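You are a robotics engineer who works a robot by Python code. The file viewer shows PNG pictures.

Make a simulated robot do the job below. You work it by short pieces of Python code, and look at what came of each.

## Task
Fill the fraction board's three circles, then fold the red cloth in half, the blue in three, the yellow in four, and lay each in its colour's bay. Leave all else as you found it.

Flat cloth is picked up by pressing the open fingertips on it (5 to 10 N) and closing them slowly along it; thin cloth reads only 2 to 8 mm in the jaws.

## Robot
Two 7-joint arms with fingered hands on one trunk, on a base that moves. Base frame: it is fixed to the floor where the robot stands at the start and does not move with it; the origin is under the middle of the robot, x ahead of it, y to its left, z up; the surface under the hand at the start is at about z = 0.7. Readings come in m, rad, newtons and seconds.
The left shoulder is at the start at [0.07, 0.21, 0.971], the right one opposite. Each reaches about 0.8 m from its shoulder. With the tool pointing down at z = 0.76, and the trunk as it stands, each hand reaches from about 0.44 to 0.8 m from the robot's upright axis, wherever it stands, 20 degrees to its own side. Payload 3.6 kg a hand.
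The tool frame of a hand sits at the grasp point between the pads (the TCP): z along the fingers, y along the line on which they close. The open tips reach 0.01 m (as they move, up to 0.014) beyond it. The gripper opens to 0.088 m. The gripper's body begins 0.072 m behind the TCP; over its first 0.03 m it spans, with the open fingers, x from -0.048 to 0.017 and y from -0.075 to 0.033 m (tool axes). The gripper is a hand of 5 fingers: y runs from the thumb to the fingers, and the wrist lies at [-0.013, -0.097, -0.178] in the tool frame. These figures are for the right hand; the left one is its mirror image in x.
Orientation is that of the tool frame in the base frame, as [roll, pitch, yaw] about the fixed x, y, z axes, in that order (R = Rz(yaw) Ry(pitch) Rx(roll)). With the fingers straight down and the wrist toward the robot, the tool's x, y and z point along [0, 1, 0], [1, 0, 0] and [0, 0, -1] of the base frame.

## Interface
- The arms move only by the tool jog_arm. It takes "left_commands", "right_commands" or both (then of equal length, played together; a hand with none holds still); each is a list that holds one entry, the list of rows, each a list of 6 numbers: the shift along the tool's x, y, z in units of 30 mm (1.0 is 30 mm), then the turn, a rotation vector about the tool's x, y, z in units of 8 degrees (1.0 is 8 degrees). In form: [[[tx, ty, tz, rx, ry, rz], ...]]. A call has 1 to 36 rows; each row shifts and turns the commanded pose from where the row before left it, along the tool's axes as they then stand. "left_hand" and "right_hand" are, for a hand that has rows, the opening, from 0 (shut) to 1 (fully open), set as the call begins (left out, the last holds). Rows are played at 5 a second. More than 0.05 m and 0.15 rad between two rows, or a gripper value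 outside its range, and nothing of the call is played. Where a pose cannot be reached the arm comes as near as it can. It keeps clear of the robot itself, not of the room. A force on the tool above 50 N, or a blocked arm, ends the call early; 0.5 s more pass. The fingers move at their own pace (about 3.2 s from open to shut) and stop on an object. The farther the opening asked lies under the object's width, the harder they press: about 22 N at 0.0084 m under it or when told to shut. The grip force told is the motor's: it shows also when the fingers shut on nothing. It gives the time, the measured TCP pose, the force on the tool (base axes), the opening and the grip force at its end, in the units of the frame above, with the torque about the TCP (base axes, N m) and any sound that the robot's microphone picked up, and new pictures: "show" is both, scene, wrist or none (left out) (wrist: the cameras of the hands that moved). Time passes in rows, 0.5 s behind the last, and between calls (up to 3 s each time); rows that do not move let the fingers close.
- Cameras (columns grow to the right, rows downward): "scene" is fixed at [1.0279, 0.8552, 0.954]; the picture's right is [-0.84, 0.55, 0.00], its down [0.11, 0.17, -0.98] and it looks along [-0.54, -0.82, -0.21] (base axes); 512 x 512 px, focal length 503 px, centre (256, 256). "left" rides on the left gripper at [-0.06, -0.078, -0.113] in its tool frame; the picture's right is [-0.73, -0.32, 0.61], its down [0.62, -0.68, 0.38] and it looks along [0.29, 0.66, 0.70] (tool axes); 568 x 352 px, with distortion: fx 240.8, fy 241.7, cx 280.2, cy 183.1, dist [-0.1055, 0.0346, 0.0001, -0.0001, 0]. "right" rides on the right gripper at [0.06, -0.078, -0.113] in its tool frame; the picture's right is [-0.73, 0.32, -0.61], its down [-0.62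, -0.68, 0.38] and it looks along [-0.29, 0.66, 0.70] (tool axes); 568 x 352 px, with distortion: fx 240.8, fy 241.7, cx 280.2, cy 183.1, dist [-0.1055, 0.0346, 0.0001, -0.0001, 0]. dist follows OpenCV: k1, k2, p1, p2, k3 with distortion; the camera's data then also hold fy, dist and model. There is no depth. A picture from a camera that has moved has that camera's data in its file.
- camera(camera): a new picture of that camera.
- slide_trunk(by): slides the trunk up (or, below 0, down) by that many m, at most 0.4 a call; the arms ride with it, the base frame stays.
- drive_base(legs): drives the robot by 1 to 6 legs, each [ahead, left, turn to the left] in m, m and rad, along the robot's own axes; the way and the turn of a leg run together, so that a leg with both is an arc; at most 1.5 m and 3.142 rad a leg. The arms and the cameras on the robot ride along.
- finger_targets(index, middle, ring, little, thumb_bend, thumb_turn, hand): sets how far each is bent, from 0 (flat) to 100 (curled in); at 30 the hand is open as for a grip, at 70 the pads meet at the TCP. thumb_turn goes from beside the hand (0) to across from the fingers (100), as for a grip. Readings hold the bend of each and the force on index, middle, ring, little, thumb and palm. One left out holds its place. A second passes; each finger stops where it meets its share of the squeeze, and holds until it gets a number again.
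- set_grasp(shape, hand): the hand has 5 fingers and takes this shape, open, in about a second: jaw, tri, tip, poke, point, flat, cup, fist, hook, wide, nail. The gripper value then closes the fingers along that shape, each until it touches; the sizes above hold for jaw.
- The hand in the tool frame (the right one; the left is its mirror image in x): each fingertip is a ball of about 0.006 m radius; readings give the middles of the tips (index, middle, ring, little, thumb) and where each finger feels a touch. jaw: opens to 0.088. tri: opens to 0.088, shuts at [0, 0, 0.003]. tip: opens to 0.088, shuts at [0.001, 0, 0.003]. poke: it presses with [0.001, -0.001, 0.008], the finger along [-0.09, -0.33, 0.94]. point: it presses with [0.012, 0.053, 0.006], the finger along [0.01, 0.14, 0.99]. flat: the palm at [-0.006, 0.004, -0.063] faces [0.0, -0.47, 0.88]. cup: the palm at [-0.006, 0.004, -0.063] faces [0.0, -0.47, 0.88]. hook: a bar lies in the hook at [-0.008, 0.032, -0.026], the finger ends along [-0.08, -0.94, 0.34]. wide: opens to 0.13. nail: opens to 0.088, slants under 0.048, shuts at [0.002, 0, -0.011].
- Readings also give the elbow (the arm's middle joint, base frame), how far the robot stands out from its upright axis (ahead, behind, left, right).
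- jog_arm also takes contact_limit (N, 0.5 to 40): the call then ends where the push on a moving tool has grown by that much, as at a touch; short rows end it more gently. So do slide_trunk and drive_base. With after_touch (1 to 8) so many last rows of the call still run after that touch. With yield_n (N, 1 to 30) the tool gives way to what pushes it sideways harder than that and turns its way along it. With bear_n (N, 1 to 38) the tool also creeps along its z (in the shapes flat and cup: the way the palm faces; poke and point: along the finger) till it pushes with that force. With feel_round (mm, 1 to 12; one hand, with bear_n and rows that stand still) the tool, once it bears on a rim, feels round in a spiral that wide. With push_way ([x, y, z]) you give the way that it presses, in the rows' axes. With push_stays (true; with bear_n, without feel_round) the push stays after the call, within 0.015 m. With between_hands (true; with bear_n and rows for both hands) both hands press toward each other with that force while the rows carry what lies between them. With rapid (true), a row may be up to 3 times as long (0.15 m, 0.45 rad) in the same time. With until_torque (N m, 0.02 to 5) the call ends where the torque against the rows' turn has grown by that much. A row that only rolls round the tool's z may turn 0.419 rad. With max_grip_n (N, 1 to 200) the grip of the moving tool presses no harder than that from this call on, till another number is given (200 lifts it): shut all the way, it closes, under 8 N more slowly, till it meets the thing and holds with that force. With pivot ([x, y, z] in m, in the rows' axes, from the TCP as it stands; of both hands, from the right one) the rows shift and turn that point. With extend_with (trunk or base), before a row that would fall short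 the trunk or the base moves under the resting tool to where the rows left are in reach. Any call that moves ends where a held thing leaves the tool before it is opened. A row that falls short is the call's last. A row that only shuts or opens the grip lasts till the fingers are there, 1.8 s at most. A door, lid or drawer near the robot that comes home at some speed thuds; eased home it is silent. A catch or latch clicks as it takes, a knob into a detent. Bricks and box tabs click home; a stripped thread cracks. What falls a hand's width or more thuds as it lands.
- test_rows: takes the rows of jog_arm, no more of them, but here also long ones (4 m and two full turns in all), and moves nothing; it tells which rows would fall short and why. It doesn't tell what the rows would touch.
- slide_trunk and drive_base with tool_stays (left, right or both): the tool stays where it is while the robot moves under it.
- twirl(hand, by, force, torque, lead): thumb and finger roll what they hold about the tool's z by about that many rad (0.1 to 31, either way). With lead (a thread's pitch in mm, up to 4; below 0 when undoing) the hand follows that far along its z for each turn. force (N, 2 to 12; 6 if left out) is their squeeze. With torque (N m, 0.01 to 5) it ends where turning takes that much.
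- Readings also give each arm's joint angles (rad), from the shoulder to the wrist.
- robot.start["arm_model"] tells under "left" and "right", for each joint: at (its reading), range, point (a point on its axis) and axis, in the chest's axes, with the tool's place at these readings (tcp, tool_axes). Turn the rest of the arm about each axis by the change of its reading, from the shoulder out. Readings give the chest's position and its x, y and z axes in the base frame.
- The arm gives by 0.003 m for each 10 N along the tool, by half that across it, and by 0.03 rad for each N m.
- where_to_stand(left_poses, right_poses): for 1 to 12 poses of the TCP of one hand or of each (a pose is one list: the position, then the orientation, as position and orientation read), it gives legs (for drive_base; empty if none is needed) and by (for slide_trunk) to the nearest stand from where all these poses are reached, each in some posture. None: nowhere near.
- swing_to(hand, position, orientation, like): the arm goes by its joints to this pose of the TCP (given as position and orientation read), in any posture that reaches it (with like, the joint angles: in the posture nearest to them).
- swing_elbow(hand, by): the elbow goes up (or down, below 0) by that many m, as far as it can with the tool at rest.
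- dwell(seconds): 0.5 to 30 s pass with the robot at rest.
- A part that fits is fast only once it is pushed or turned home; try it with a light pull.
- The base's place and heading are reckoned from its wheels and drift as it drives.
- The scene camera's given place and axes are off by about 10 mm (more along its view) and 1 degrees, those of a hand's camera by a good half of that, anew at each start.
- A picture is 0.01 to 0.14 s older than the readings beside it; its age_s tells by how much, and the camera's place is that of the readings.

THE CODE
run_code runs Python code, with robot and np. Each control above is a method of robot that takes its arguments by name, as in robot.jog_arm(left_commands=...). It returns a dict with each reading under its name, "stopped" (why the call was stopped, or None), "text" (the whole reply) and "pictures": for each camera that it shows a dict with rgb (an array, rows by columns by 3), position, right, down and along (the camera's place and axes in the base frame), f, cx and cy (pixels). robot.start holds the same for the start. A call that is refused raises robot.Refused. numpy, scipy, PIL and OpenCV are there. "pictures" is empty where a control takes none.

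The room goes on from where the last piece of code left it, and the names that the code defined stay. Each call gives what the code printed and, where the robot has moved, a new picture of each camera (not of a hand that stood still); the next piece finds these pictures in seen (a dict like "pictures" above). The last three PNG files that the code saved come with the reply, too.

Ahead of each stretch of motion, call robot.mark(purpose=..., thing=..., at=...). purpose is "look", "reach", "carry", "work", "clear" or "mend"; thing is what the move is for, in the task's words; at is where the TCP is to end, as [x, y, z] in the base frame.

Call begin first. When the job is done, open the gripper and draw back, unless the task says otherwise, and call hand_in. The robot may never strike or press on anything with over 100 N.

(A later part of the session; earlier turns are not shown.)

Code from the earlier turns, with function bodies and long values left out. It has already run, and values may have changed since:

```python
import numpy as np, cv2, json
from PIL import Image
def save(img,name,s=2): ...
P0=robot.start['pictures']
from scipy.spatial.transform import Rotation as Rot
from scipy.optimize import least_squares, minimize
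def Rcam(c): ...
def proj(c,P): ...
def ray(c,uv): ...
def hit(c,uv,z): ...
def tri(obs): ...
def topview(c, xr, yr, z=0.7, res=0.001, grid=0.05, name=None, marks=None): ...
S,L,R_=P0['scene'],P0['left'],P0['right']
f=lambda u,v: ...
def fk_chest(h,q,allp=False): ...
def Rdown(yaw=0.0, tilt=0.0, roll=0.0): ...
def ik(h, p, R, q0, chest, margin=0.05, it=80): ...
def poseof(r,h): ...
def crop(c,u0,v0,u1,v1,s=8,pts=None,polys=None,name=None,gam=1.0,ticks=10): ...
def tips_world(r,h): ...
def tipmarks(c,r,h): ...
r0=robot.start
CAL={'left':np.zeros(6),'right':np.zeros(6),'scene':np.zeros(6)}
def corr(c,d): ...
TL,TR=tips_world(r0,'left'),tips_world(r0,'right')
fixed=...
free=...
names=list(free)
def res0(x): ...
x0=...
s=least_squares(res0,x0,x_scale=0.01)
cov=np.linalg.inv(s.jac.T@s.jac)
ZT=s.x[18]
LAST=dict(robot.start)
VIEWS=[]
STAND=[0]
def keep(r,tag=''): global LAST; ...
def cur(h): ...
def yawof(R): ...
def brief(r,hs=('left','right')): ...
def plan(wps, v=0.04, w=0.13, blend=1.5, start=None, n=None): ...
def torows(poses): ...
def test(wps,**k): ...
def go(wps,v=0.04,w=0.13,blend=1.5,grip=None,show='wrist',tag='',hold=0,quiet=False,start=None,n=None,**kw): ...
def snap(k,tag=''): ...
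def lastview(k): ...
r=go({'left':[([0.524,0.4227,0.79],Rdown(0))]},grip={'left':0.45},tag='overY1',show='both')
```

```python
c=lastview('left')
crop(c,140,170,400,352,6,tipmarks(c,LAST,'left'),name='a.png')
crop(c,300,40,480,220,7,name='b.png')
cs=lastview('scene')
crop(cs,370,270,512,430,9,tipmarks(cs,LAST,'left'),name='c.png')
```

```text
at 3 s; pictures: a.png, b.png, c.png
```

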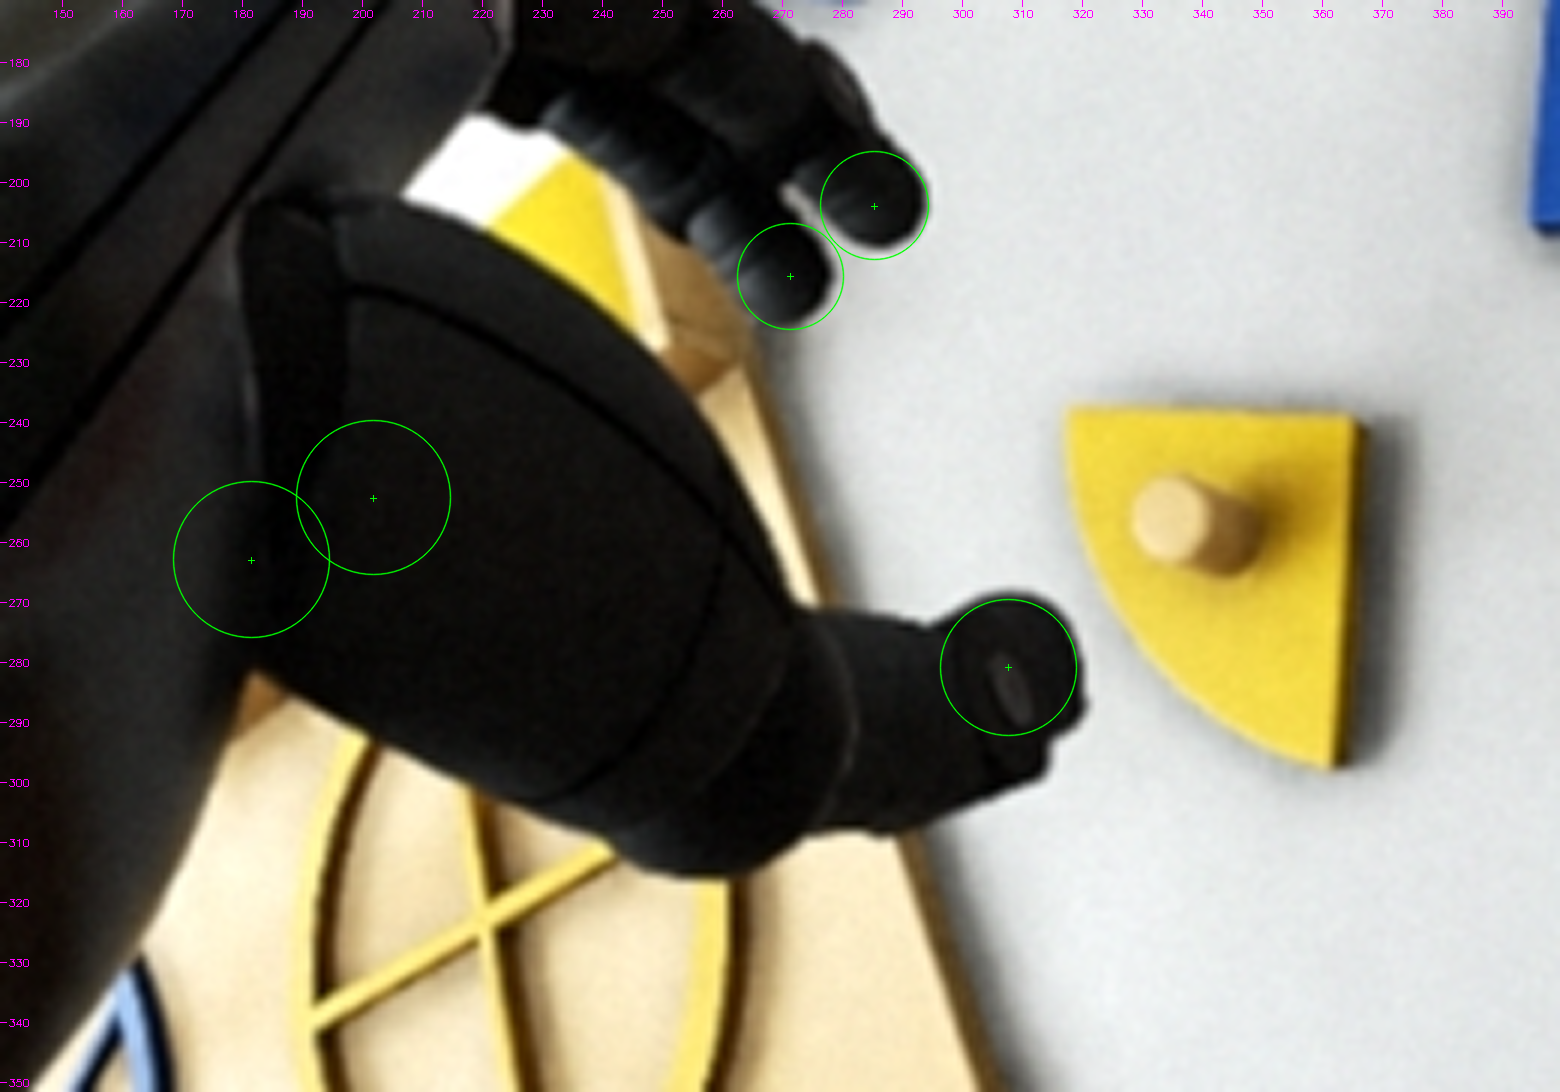

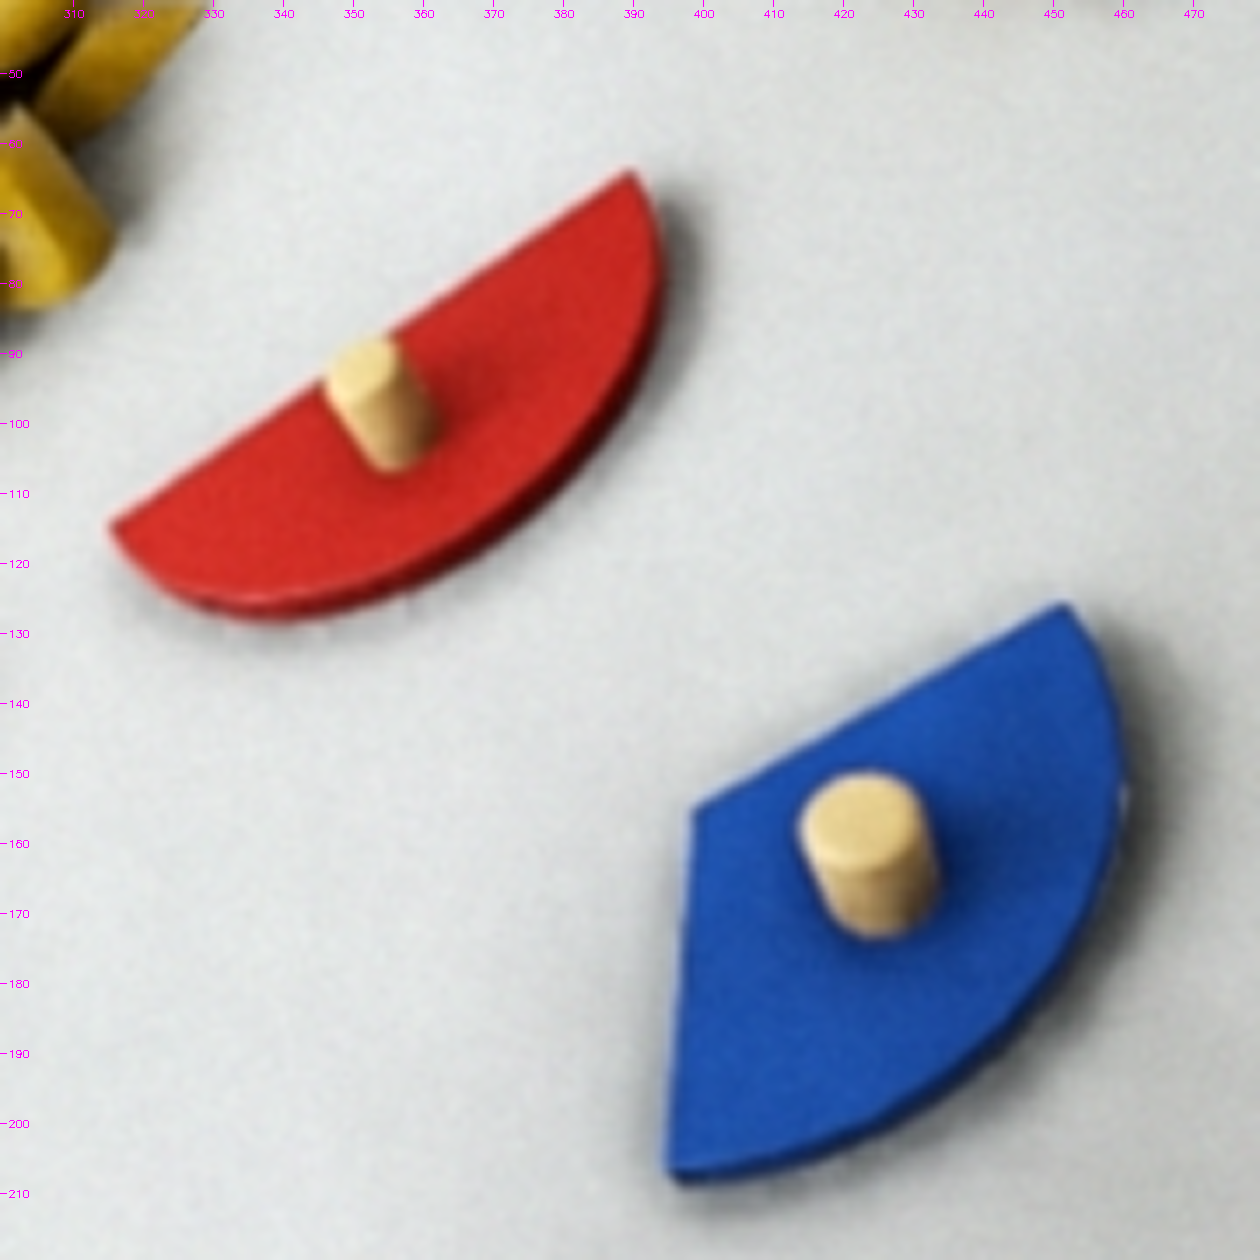

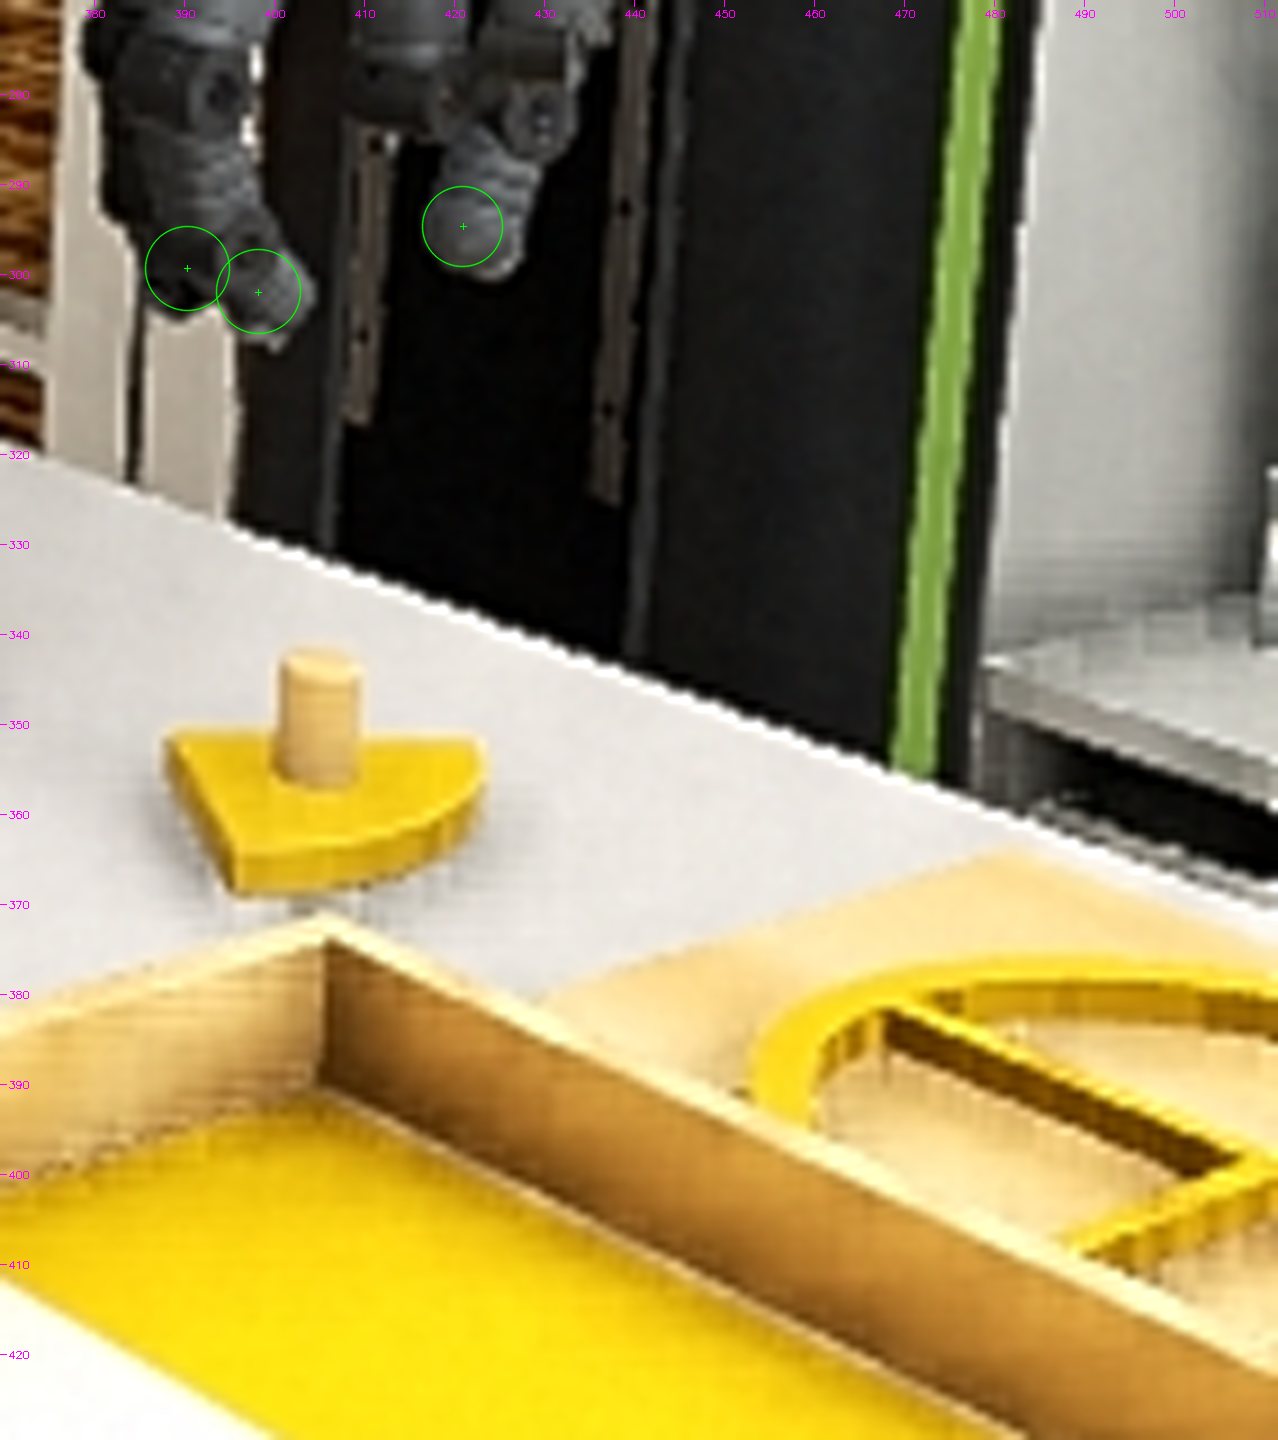

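```python
from scipy.ndimage import map_coordinates, gaussian_filter1d
ANG={'R':180.,'B':120.,'Y':90.}
PAR={}; PRI={}
def setp(n,v,s=None,mu=None):
    PAR[n]=np.atleast_1d(np.array(v,float))
    if s is not None: PRI[n]=(PAR[n].copy() if mu is None else np.array(mu,float),np.broadcast_to(np.array(s,float),PAR[n].shape).copy())
setp('left',CAL['left'],[.006]*3+[.012]*3,np.zeros(6)); setp('right',CAL['right'],[.006]*3+[.012]*3,np.zeros(6)); setp('scene',CAL['scene'],[.012]*3+[.02]*3,np.zeros(6))
setp('zt',0.701,0.005); setp('hp',0.006,0.002); setp('hk',0.018,0.003); setp('rk',0.006,0.002)
setp('Rp',0.050,0.004); setp('g',0.003,0.002)
for k,v in (('R',0.023),('B',0.029),('Y',0.032)): setp('k'+k,v,0.004)
setp('bias',[0,0,0],0.3)
def addpiece(n,kx,ky,th): setp(n,[kx,ky,np.radians(th)],[0.02,0.02,0.5])
for n,a in dict(Y1=(0.524,0.4227,93),Y2=(0.517,0.2175,-99),Y3=(0.654,0.192,-44),B1=(0.548,0.3245,199),R1=(0.6541,0.3227,168),R2=(0.7444,0.0534,0),B3=(0.8405,-0.0113,183)).items(): addpiece(n,*a)
def outline(col,Rp,g,n=1.0):
    # local outline about the circle's centre, bisector along +x. returns points, outward normals
    A=np.radians(ANG[col])/2; a=A-np.arcsin(g/Rp)
    na=int(ANG[col]/6*n); t=np.linspace(-a,a,na+2)[1:-1]
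    pts=[Rp*np.c_[np.cos(t),np.sin(t)]]; nr=[np.c_[np.cos(t),np.sin(t)]]
    ap=np.array([g/np.sin(A),0]); s=np.linspace(0.08,0.92,int(10*n))[:,None]
    e=Rp*np.array([np.cos(a),np.sin(a)])
    pts.append(e+(ap-e)*s); nr.append(np.tile([-np.sin(A),np.cos(A)],(len(s),1)))
    pts.append(ap+(e*[1,-1]-ap)*s); nr.append(np.tile([-np.sin(A),-np.cos(A)],(len(s),1)))
    return np.vstack(pts),np.vstack(nr)
def poly(col,Rp,g):
    A=np.radians(ANG[col])/2; a=A-np.arcsin(g/Rp); t=np.linspace(-a,a,30)
    ap=np.array([g/np.sin(A),0]); e=Rp*np.array([np.cos(a),np.sin(a)]); s=np.linspace(0,1,8)[:,None]
    return np.vstack([Rp*np.c_[np.cos(t),np.sin(t)],e+(ap-e)*s,ap+(e*[1,-1]-ap)*s])
def rot2(t): return np.array([[np.cos(t),-np.sin(t)],[np.sin(t),np.cos(t)]])
def piece_edges(P,n):
    # returns 3D pts top, bottom, normals, knob top circle
    col=n[0]; x,y,th=P[n][:3]; M=rot2(th)
    pts,nr=outline(col,P['Rp'][0],P['g'][0]); pts=(pts-[P['k'+col][0],0])@M.T+[x,y]; nr=nr@M.T
    z0=P['zt'][0]+(P['hb'][0] if n.endswith('in') else 0)
    o=np.ones((len(pts),1))
    t=np.linspace(0,2*np.pi,13)[:-1]; kn=np.c_[np.cos(t),np.sin(t)]; kp=kn*P['rk'][0]+[x,y]; ko=np.ones((12,1))
    top=np.vstack([np.c_[pts,o*(z0+P['hp'][0])],np.c_[kp,ko*(z0+P['hp'][0]+P['hk'][0])]])
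    bot=np.vstack([np.c_[pts,o*z0],np.c_[kp,ko*(z0+P['hp'][0])]])
    N=np.c_[np.vstack([nr,kn]),np.zeros(len(top))]
    kind=np.r_[np.zeros(len(pts)),np.ones(12)]
    return top,bot,N,kind
def vcam(P,i):
    v=VIEWS[i]; d=P[v['cam']]+P.get('v%d'%i,0)
    c=corr(v['c'],d)
    if v['cam']!='scene' and ('st%d'%v['stand']) in P:
        c=movecam(c,P['st%d'%v['stand']])
    return c
def movecam(c,s):
    # s=(dx,dy,dth) about the point (0.6,0.5): told frame -> world
    Rz=Rot.from_euler('z',s[2]).as_matrix(); o=dict(c); c0=np.array([0.6,0.5,0])
    o['position']=Rz@(c['position']-c0)+c0+[s[0],s[1],0]
    for k in('right','down','along'): o[k]=Rz@c[k]
    return o
def sample(img,uv):
    return np.stack([map_coordinates(img[...,k].astype(float),[uv[...,1],uv[...,0]],order=1,mode='nearest') for k in range(3)],-1)
def colscore(rgb,col):
    r,g,b=rgb[...,0],rgb[...,1],rgb[...,2]; s=r+g+b+30
    return {'R':(r-np.maximum(g,b))/s*1.0,'B':(b-r)/s*1.1,'Y':(np.minimum(r,g)-b)/s*1.4}[col]
def normals2d(c,X,N):
    T=np.cross([0,0,1.],N); uv=proj(c,X); t=proj(c,X+1e-4*T)-uv; n=np.c_[t[:,1],-t[:,0]]; n/=np.linalg.norm(n,axis=1,keepdims=True)+1e-12
    sg=np.sign(((proj(c,X+1e-4*N)-uv)*n).sum(1)); return uv,n*sg[:,None]
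def measure_piece(P,i,n,rng=3.0,fn=piece_edges):
    c=vcam(P,i); img=VIEWS[i]['c']['rgb']; top,bot,N,kind=fn(P,n)
    near=((c['position']-top)*N).sum(1)>0
    X=np.where(near[:,None],bot,top); uv,nn=normals2d(c,X,N)
    s=np.arange(-rng-2.5,rng+2.51,0.25); prof=sample(img,uv[:,None]+s[None,:,None]*nn[:,None])
    mn=prof.min(2); cs=colscore(prof,n[0]); out=[]
    H,W=img.shape[:2]
    for j in range(len(X)):
        if not(4<uv[j,0]<W-5 and 4<uv[j,1]<H-5): continue
        g=gaussian_filter1d(mn[j],2,order=1)*4
        if kind[j]==1: g=-g
        g[:10]=0; g[-10:]=0; k=int(np.argmax(g))
        if g[k]<12 or k<=10 or k>=len(s)-11: continue
        a,b=k-8,k+8
        if kind[j]==0:
            if cs[j,max(a-2,0)]<0.2 or abs(cs[j,b+2])>0.25 or mn[j,b]<60: continue
        else:
            if cs[j,b+2]<0.25 or prof[j,a].max()<110: continue
        d=0.5*(g[k-1]-g[k+1])/(g[k-1]-2*g[k]+g[k+1]-1e-9)
        out.append((j,near[j],*(uv[j]+(s[k]+0.25*d)*nn[j]),*nn[j],kind[j]))
    return np.array(out).reshape(-1,7)
OBS={}; PTS=[]
def edge_res(P,i,n,m,c=None):
    top,bot,N,kind=EDG(n)(P,n); j=m[:,0].astype(int)
    X=np.where(m[:,1:2]>0,bot[j],top[j]); c=c or vcam(P,i)
    b=P['bias'][['left','right','scene'].index(VIEWS[i]['cam'])]
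    return ((proj(c,X)-m[:,2:4])*m[:,4:6]).sum(1)+b*np.where(m[:,6]==0,1,np.where(m[:,6]==1,-1,0))
def EDG(n): return circle_edges if n[0]=='C' else (held_edges if n.endswith('held') else piece_edges)
def solve(free,obs=None,pts=None,verbose=True,sig=0.6):
    obs=OBS if obs is None else obs; pts=PTS if pts is None else pts
    sz=[len(PAR[n]) for n in free]; ix=np.r_[0,np.cumsum(sz)]
    def un(x):
        P=dict(PAR)
        for k,n in enumerate(free): P[n]=x[ix[k]:ix[k+1]]
        return P
    def res(x):
        P=un(x); C={}; r=[]
        def cam(i):
            if i not in C: C[i]=vcam(P,i)
            return C[i]
        for (i,n),m in obs.items():
            if len(m):
                e=edge_res(P,i,n,m,cam(i))/sig; r.append(np.sign(e)*np.sqrt(2*(np.sqrt(1+e*e)-1)))
        for i,X,uv,s in pts:
            r.append((proj(cam(i),X(P) if callable(X) else X)-uv)/s)
        for n in free:
            if n in PRI: r.append((P[n]-PRI[n][0])/PRI[n][1])
        return np.concatenate(r)
    s=least_squares(res,np.concatenate([PAR[n] for n in free]),x_scale='jac',max_nfev=15)
    sd=np.sqrt(np.diag(np.linalg.pinv(s.jac.T@s.jac)))
    PAR.update({n:np.array(v) for n,v in un(s.x).items()})
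    for k in CAL: CAL[k]=PAR[k]
    if verbose:
        for k,n in enumerate(free): print(n,PAR[n],'+-',sd[ix[k]:ix[k+1]])
        print({k:(len(m),round(float(np.sqrt(np.mean(edge_res(PAR,*k,m)**2))),2)) for k,m in obs.items() if len(m)})
for i,v in enumerate(VIEWS): print(i,v['cam'],v['tag'])
vi={v['cam']:i for i,v in enumerate(VIEWS[:3])}
for k,X,uv in fixed: PTS.append((vi[k],X,np.array(uv),2.0))
for n in ('c1','c2','c3','c4','c5'):
    setp(n,s.x[20+2*names.index(n):22+2*names.index(n)],0.05)
    for k,uv in free[n][1]: PTS.append((vi[k],(lambda P,n=n:np.r_[P[n],P['zt'][0]+0.001]),np.array(uv),0.8))
iL=[i for i,v in enumerate(VIEWS) if v['cam']=='left'][-1]; iS=[i for i,v in enumerate(VIEWS) if v['cam']=='scene'][-1]
T1=tips_world(LAST,'left')
PTS+=[(iL,T1[0],np.array([286.3,203.3]),1.2),(iL,T1[1],np.array([270.8,215.8]),1.2),(iS,T1[1],np.array([399.5,302.3]),1.5),(iS,T1[4],np.array([422.8,295.5]),1.5)]
for i,v in enumerate(VIEWS):
    if v['cam']!='scene': setp('v%d'%i,np.zeros(6),[0.0006]*3+[0.002]*3)
pcs=['Y1','Y2','Y3','B1','R1','R2','B3']
glob=['left','right','scene','zt','hp','hk','rk','Rp','g','kR','kB','kY','bias','c1','c2','c3','c4','c5']
for it,rng in enumerate((4,3,2,1.5)):
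    for i in range(len(VIEWS)):
        if i==iS: continue
        for n in pcs: OBS[(i,n)]=measure_piece(PAR,i,n,rng)
    solve(glob+pcs+[k for k in PAR if k[0]=='v'],verbose=(it==3))
def ppoly(P,n):
    col=n[0]; x,y,th=P[n][:3]; pts=(poly(col,P['Rp'][0],P['g'][0])-[P['k'+col][0],0])@rot2(th).T+[x,y]
    z0=P['zt'][0]+(P['hb'][0] if n.endswith('in') else 0); t=np.linspace(0,6.283,20)
    return [np.c_[pts,np.full(len(pts),z0+P['hp'][0])],np.c_[x+P['rk'][0]*np.cos(t),y+P['rk'][0]*np.sin(t),np.full(20,z0+P['hp'][0]+P['hk'][0])]]
c=vcam(PAR,iL)
crop(c,240,0,568,320,4,polys=[proj(c,q) for n in pcs for q in ppoly(PAR,n)],name='a.png')
topview(c,(0.45,0.62),(0.38,0.70),z=PAR['zt'][0]+0.013,res=0.00025,grid=0.01,name='b.png')
c=vcam(PAR,vi['scene'])
crop(c,50,270,450,420,4,polys=[proj(c,q) for n in pcs for q in ppoly(PAR,n)],name='c.png')
```

```text
0 scene start
1 right start
2 left start
3 scene overY1
4 left overY1
left [-0.0057 -0.0079  0.0044  0.0049 -0.0031  0.0027] +- [0.0007 0.0008 0.001  0.003  0.0029 0.0025]
right [-0.0032  0.0062  0.0056 -0.0035  0.0054  0.0003] +- [0.0011 0.0014 0.0014 0.0057 0.0043 0.0031]
scene [-0.0145 -0.0015  0.004  -0.0305 -0.0018  0.0113] +- [0.0029 0.0013 0.0028 0.0014 0.0036 0.0009]
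zt [0.7006] +- [0.0009]
hp [0.0065] +- [0.0003]
hk [0.0179] +- [0.0006]
rk [0.0057] +- [0.0002]
Rp [0.0494] +- [0.0003]
g [0.003] +- [0.0002]
kR [0.0271] +- [0.0005]
kB [0.0294] +- [0.0004]
kY [0.0293] +- [0.0003]
bias [-0.1577 -0.2157 -0.0147] +- [0.1004 0.1139 0.0979]
c1 [0.6993 0.1383] +- [0.0014 0.001 ]
c2 [0.4492 0.1536] +- [0.0009 0.0011]
c3 [ 0.6867 -0.1078] +- [0.0017 0.002 ]
c4 [0.9305 0.4658] +- [0.0022 0.0017]
c5 [0.9201 0.2188] +- [0.002  0.0019]
Y1 [0.5255 0.4232 1.7317] +- [0.0008 0.0007 0.0075]
Y2 [ 0.5167  0.2173 -1.8401] +- [0.0007 0.0007 0.0101]
Y3 [ 0.6545  0.1925 -0.7432] +- [0.001  0.0007 0.0078]
B1 [0.5486 0.3249 3.4744] +- [0.0007 0.0005 0.0053]
R1 [0.6552 0.323  2.9338] +- [0.0011 0.0006 0.0063]
R2 [0.7453 0.0532 0.0045] +- [0.0014 0.001  0.0073]
B3 [ 0.8413 -0.0113  3.1363] +- [0.0018 0.0015 0.0144]
v1 [-0.      0.0001  0.0001 -0.0001  0.0002  0.    ] +- [0.0006 0.0006 0.0006 0.002  0.002  0.002 ]
v2 [ 0.0004 -0.0001  0.0004 -0.0002 -0.0001 -0.0004] +- [0.0005 0.0005 0.0005 0.0016 0.0017 0.0015]
v4 [-0.0004 -0.     -0.0004  0.0003 -0.      0.0004] +- [0.0005 0.0005 0.0005 0.0017 0.0017 0.0015]
{(0, 'Y1'): (38, 0.46), (0, 'Y2'): (33, 0.37), (0, 'Y3'): (35, 0.33), (0, 'B1'): (42, 0.19), (0, 'R1'): (53, 0.2), (0, 'R2'): (11, 0.13), (0, 'B3'): (35, 0.17), (1, 'Y3'): (31, 0.32), (1, 'R2'): (48, 0.08), (1, 'B3'): (39, 0.09), (2, 'Y1'): (40, 0.3), (2, 'Y2'): (44, 0.62), (2, 'Y3'): (32, 0.23), (2, 'B1'): (48, 0.14), (2, 'R1'): (49, 0.12), (2, 'R2'): (37, 0.21), (4, 'Y1'): (32, 0.47), (4, 'Y2'): (2, 0.73), (4, 'Y3'): (26, 0.29), (4, 'B1'): (45, 0.25), (4, 'R1'): (51, 0.18)}
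at 3 s; pictures: a.png, b.png, c.png
```

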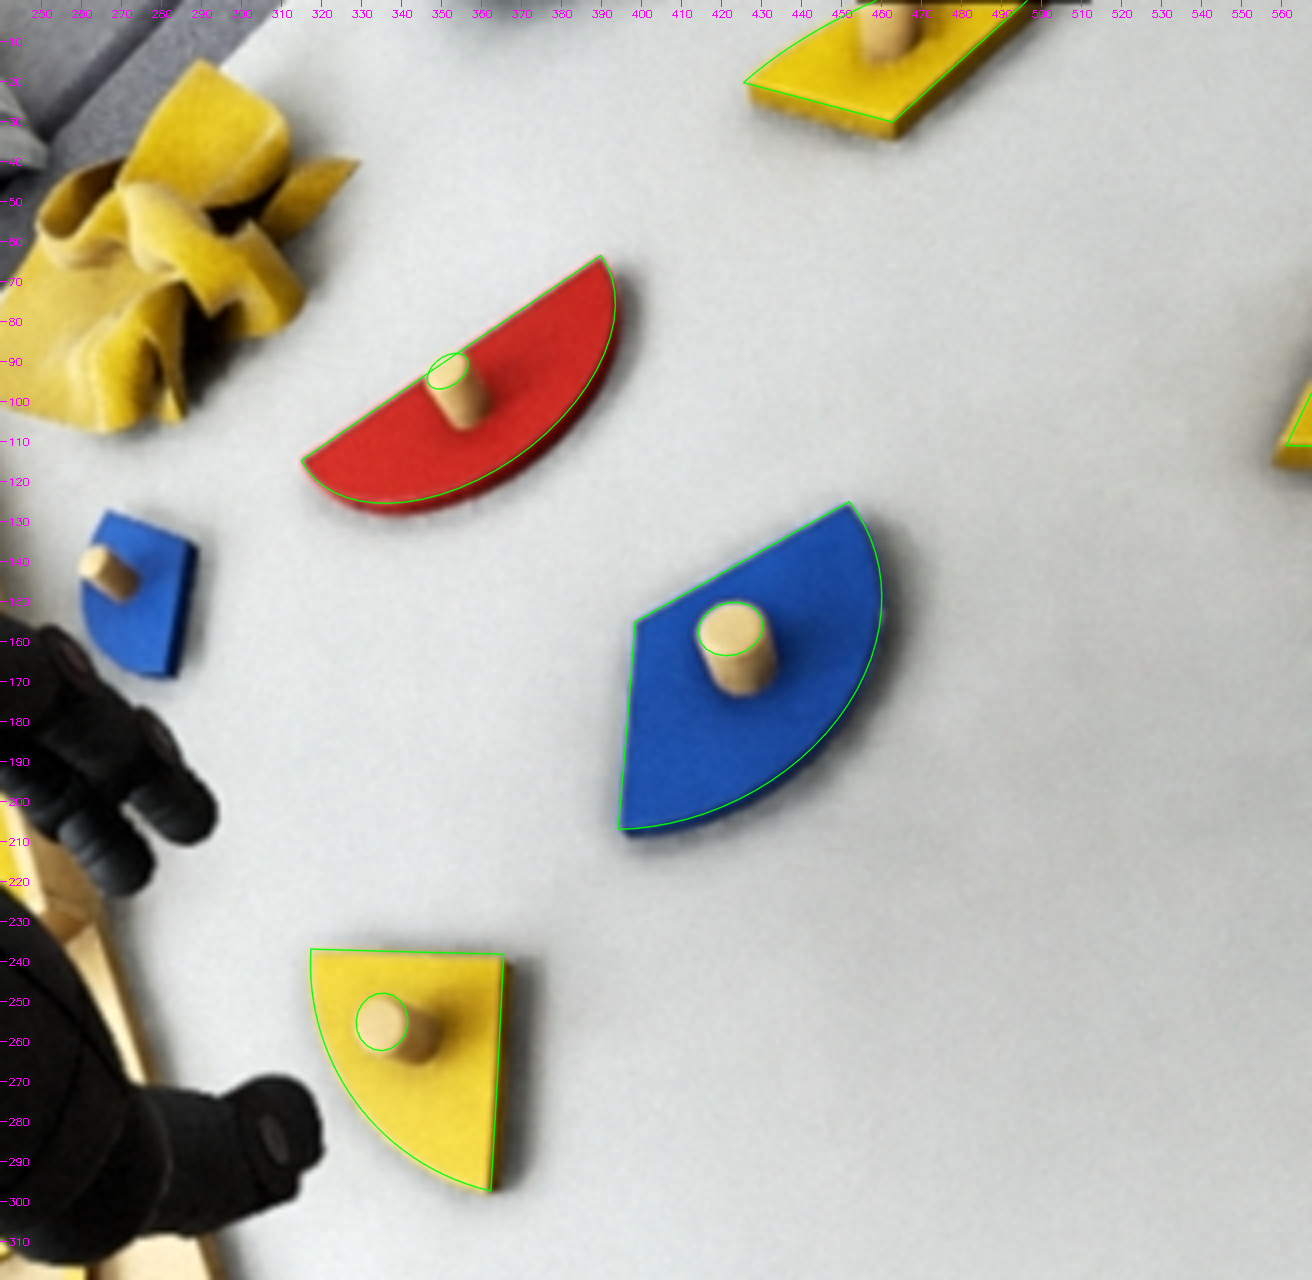

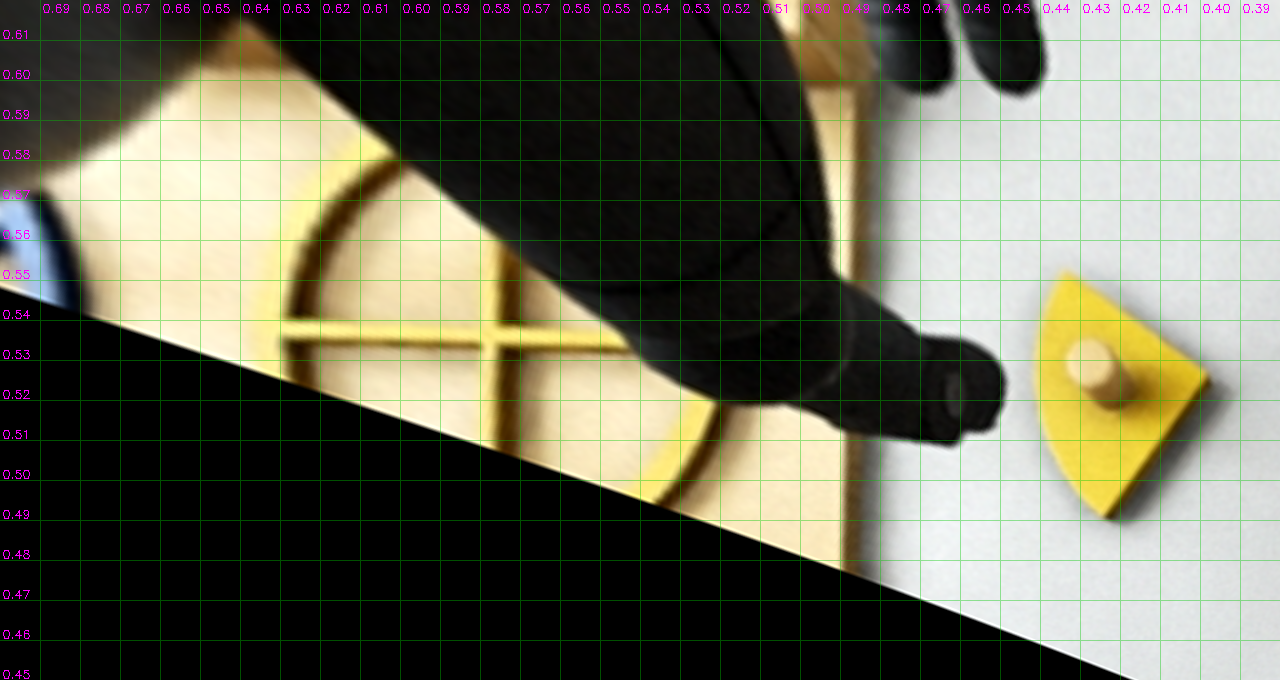

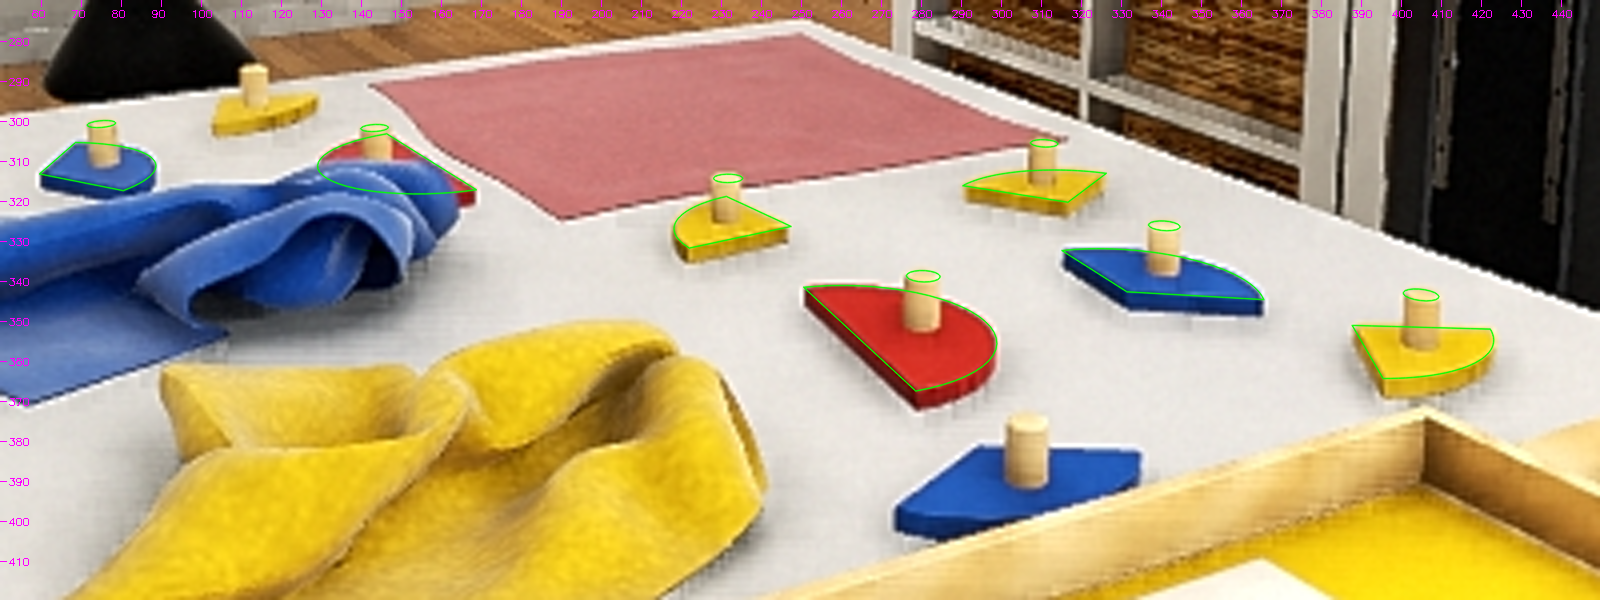

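```python
ZG=0.7205
p=np.r_[PAR['Y1'][:2],ZG]
robot.mark(purpose='reach',thing='yellow quarter piece',at=list(p))
r=go({'left':[(p+[0,0,0.025],Rdown(0)),(p,Rdown(0))]},v=[0.03,0.015],grip={'left':0.33},tag='atY1')
def close(h,g=0.0,fmax=8,n=1,show='wrist',tag='',**kw):
    a={h+'_commands':[[[0.]*6]*n],h+'_hand':g}
    if show: a['show']=show
    r=keep(robot.jog_arm(**a,max_grip_n=fmax,**kw),tag); brief(r,[h]); return r
r=close('left',tag='gripY1'); print(r['left_fingertips'])
c=lastview('left'); crop(c,200,140,400,320,6,tipmarks(c,LAST,'left'),polys=[proj(c,q) for q in ppoly(PAR,'Y1')],name='a.png')
```

```text
t=5.1 stopped=None
 left p=[0.5253 0.4221 0.7217] yaw=0.0 zax=[ 0.004 -0.002 -1.   ] F=[ 0.1 -0.1  0.2] w=0.0292 gf=0.0 ff=[0.1, 0.0, 0.0, 0.1, 0.0, 0.0]
  | left joints allow a turn about the tool's z of: [1.571, -1.745]
t=7.0 stopped=None
 left p=[0.5247 0.4224 0.722 ] yaw=0.0 zax=[ 0.004 -0.002 -1.   ] F=[0.2 0.2 0.5] w=0.0022 gf=5.8 ff=[2.3, 5.5, 0.0, 0.0, 6.3, 0.0]
  | left joints allow a turn about the tool's z of: [1.571, -1.745]
[[-0.0067, 0.0055, 0.0025], [0.0076, 0.0071, 0.0034], [0.0209, -0.0056, -0.051], [0.0313, -0.0057, -0.0557], [0.0001, -0.0109, 0.003]]
at 7 s; pictures: scene, left, a.png
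```

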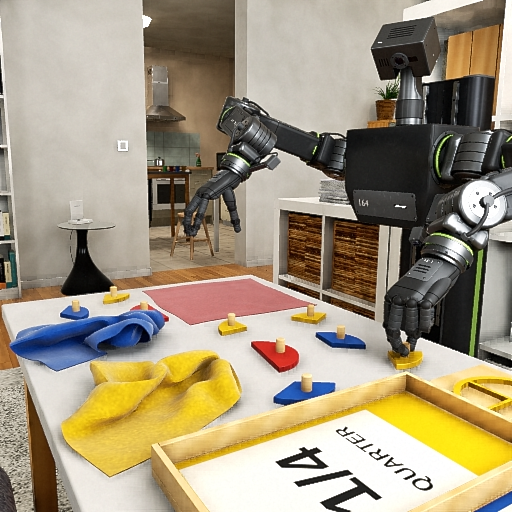

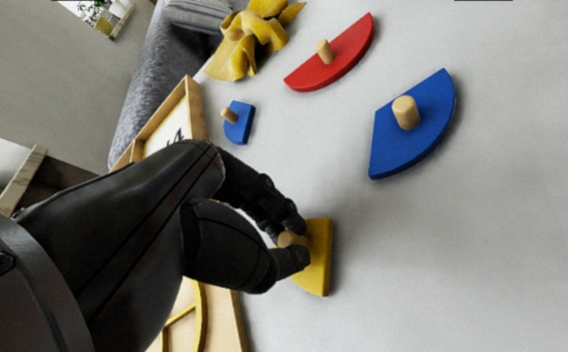

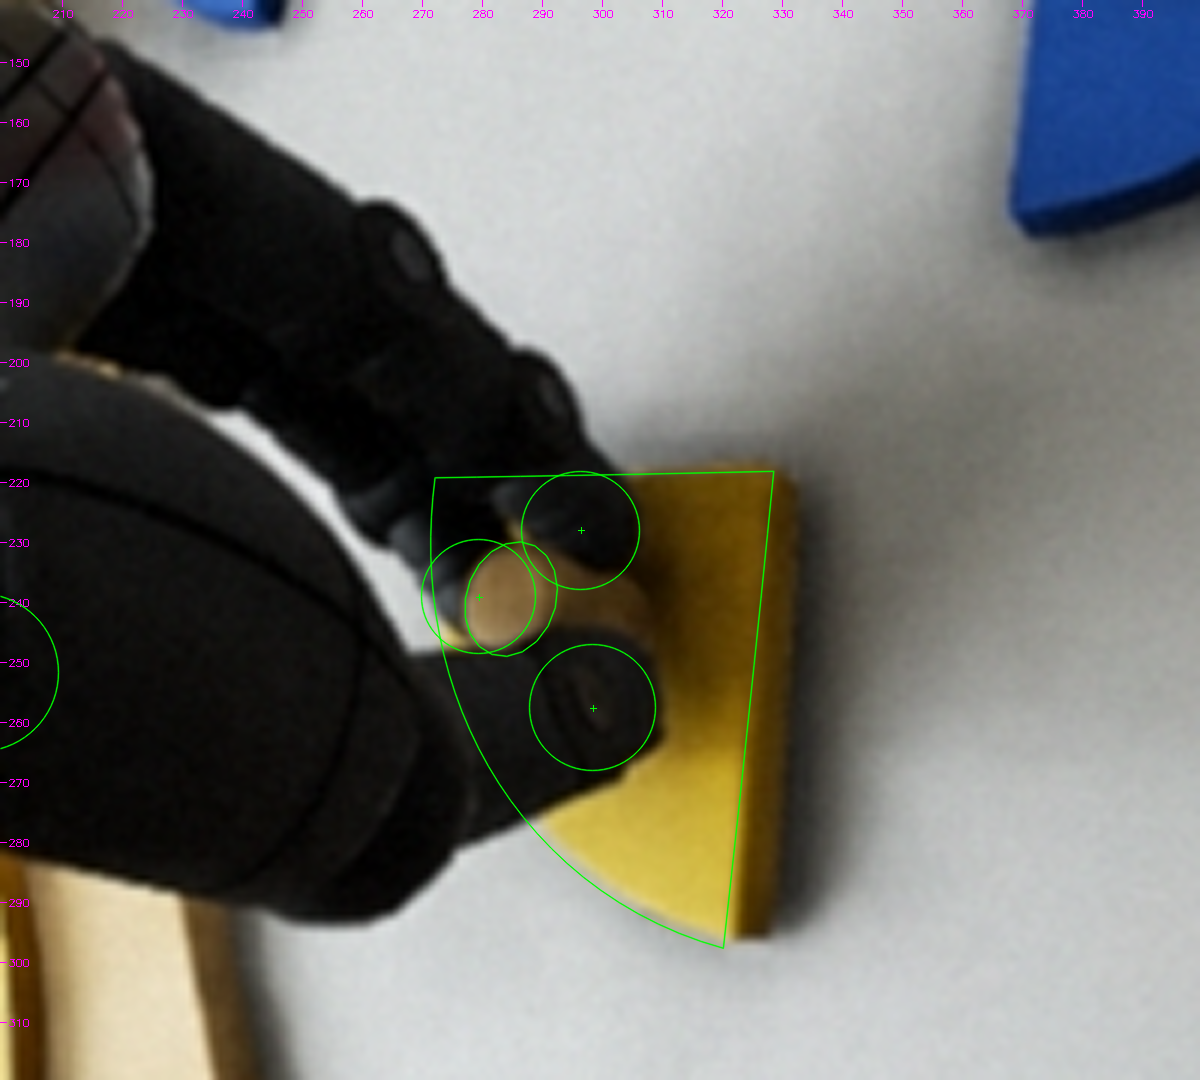

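```python
iG=len(VIEWS)-1; pG,RG=cur('left')
tgt=np.array([0.515,0.599,0.748])
robot.mark(purpose='carry',thing='yellow quarter piece',at=[0.515,0.599,0.73])
r=go({'left':[(pG+[0,0,0.035],Rdown(0)),(tgt+[0,-0.02,0.015],Rdown(31)),(tgt,Rdown(33))]},v=[0.02,0.035,0.015],tag='hoverY1')
c=lastview('left'); crop(c,130,100,430,352,5,name='a.png')
topview(c,(0.45,0.65),(0.46,0.84),z=0.714,res=0.0003,grid=0.01,name='b.png')
for i,v in enumerate(VIEWS): print(i,v['cam'],v['tag'])
```

```text
t=9.6 stopped=None
 left p=[0.5151 0.5991 0.7482] yaw=33.1 zax=[-0.001  0.002 -1.   ] F=[ 0.2 -0.3  0.4] w=0.0026 gf=5.2 ff=[2.1, 5.1, 0.0, 0.0, 6.1, 0.1]
  | left joints allow a turn about the tool's z of: [1.222, -1.396]
0 scene start
1 right start
2 left start
3 scene overY1
4 left overY1
5 left atY1
6 left gripY1
7 left hoverY1
at 10 s; pictures: scene, left, a.png, b.png
```

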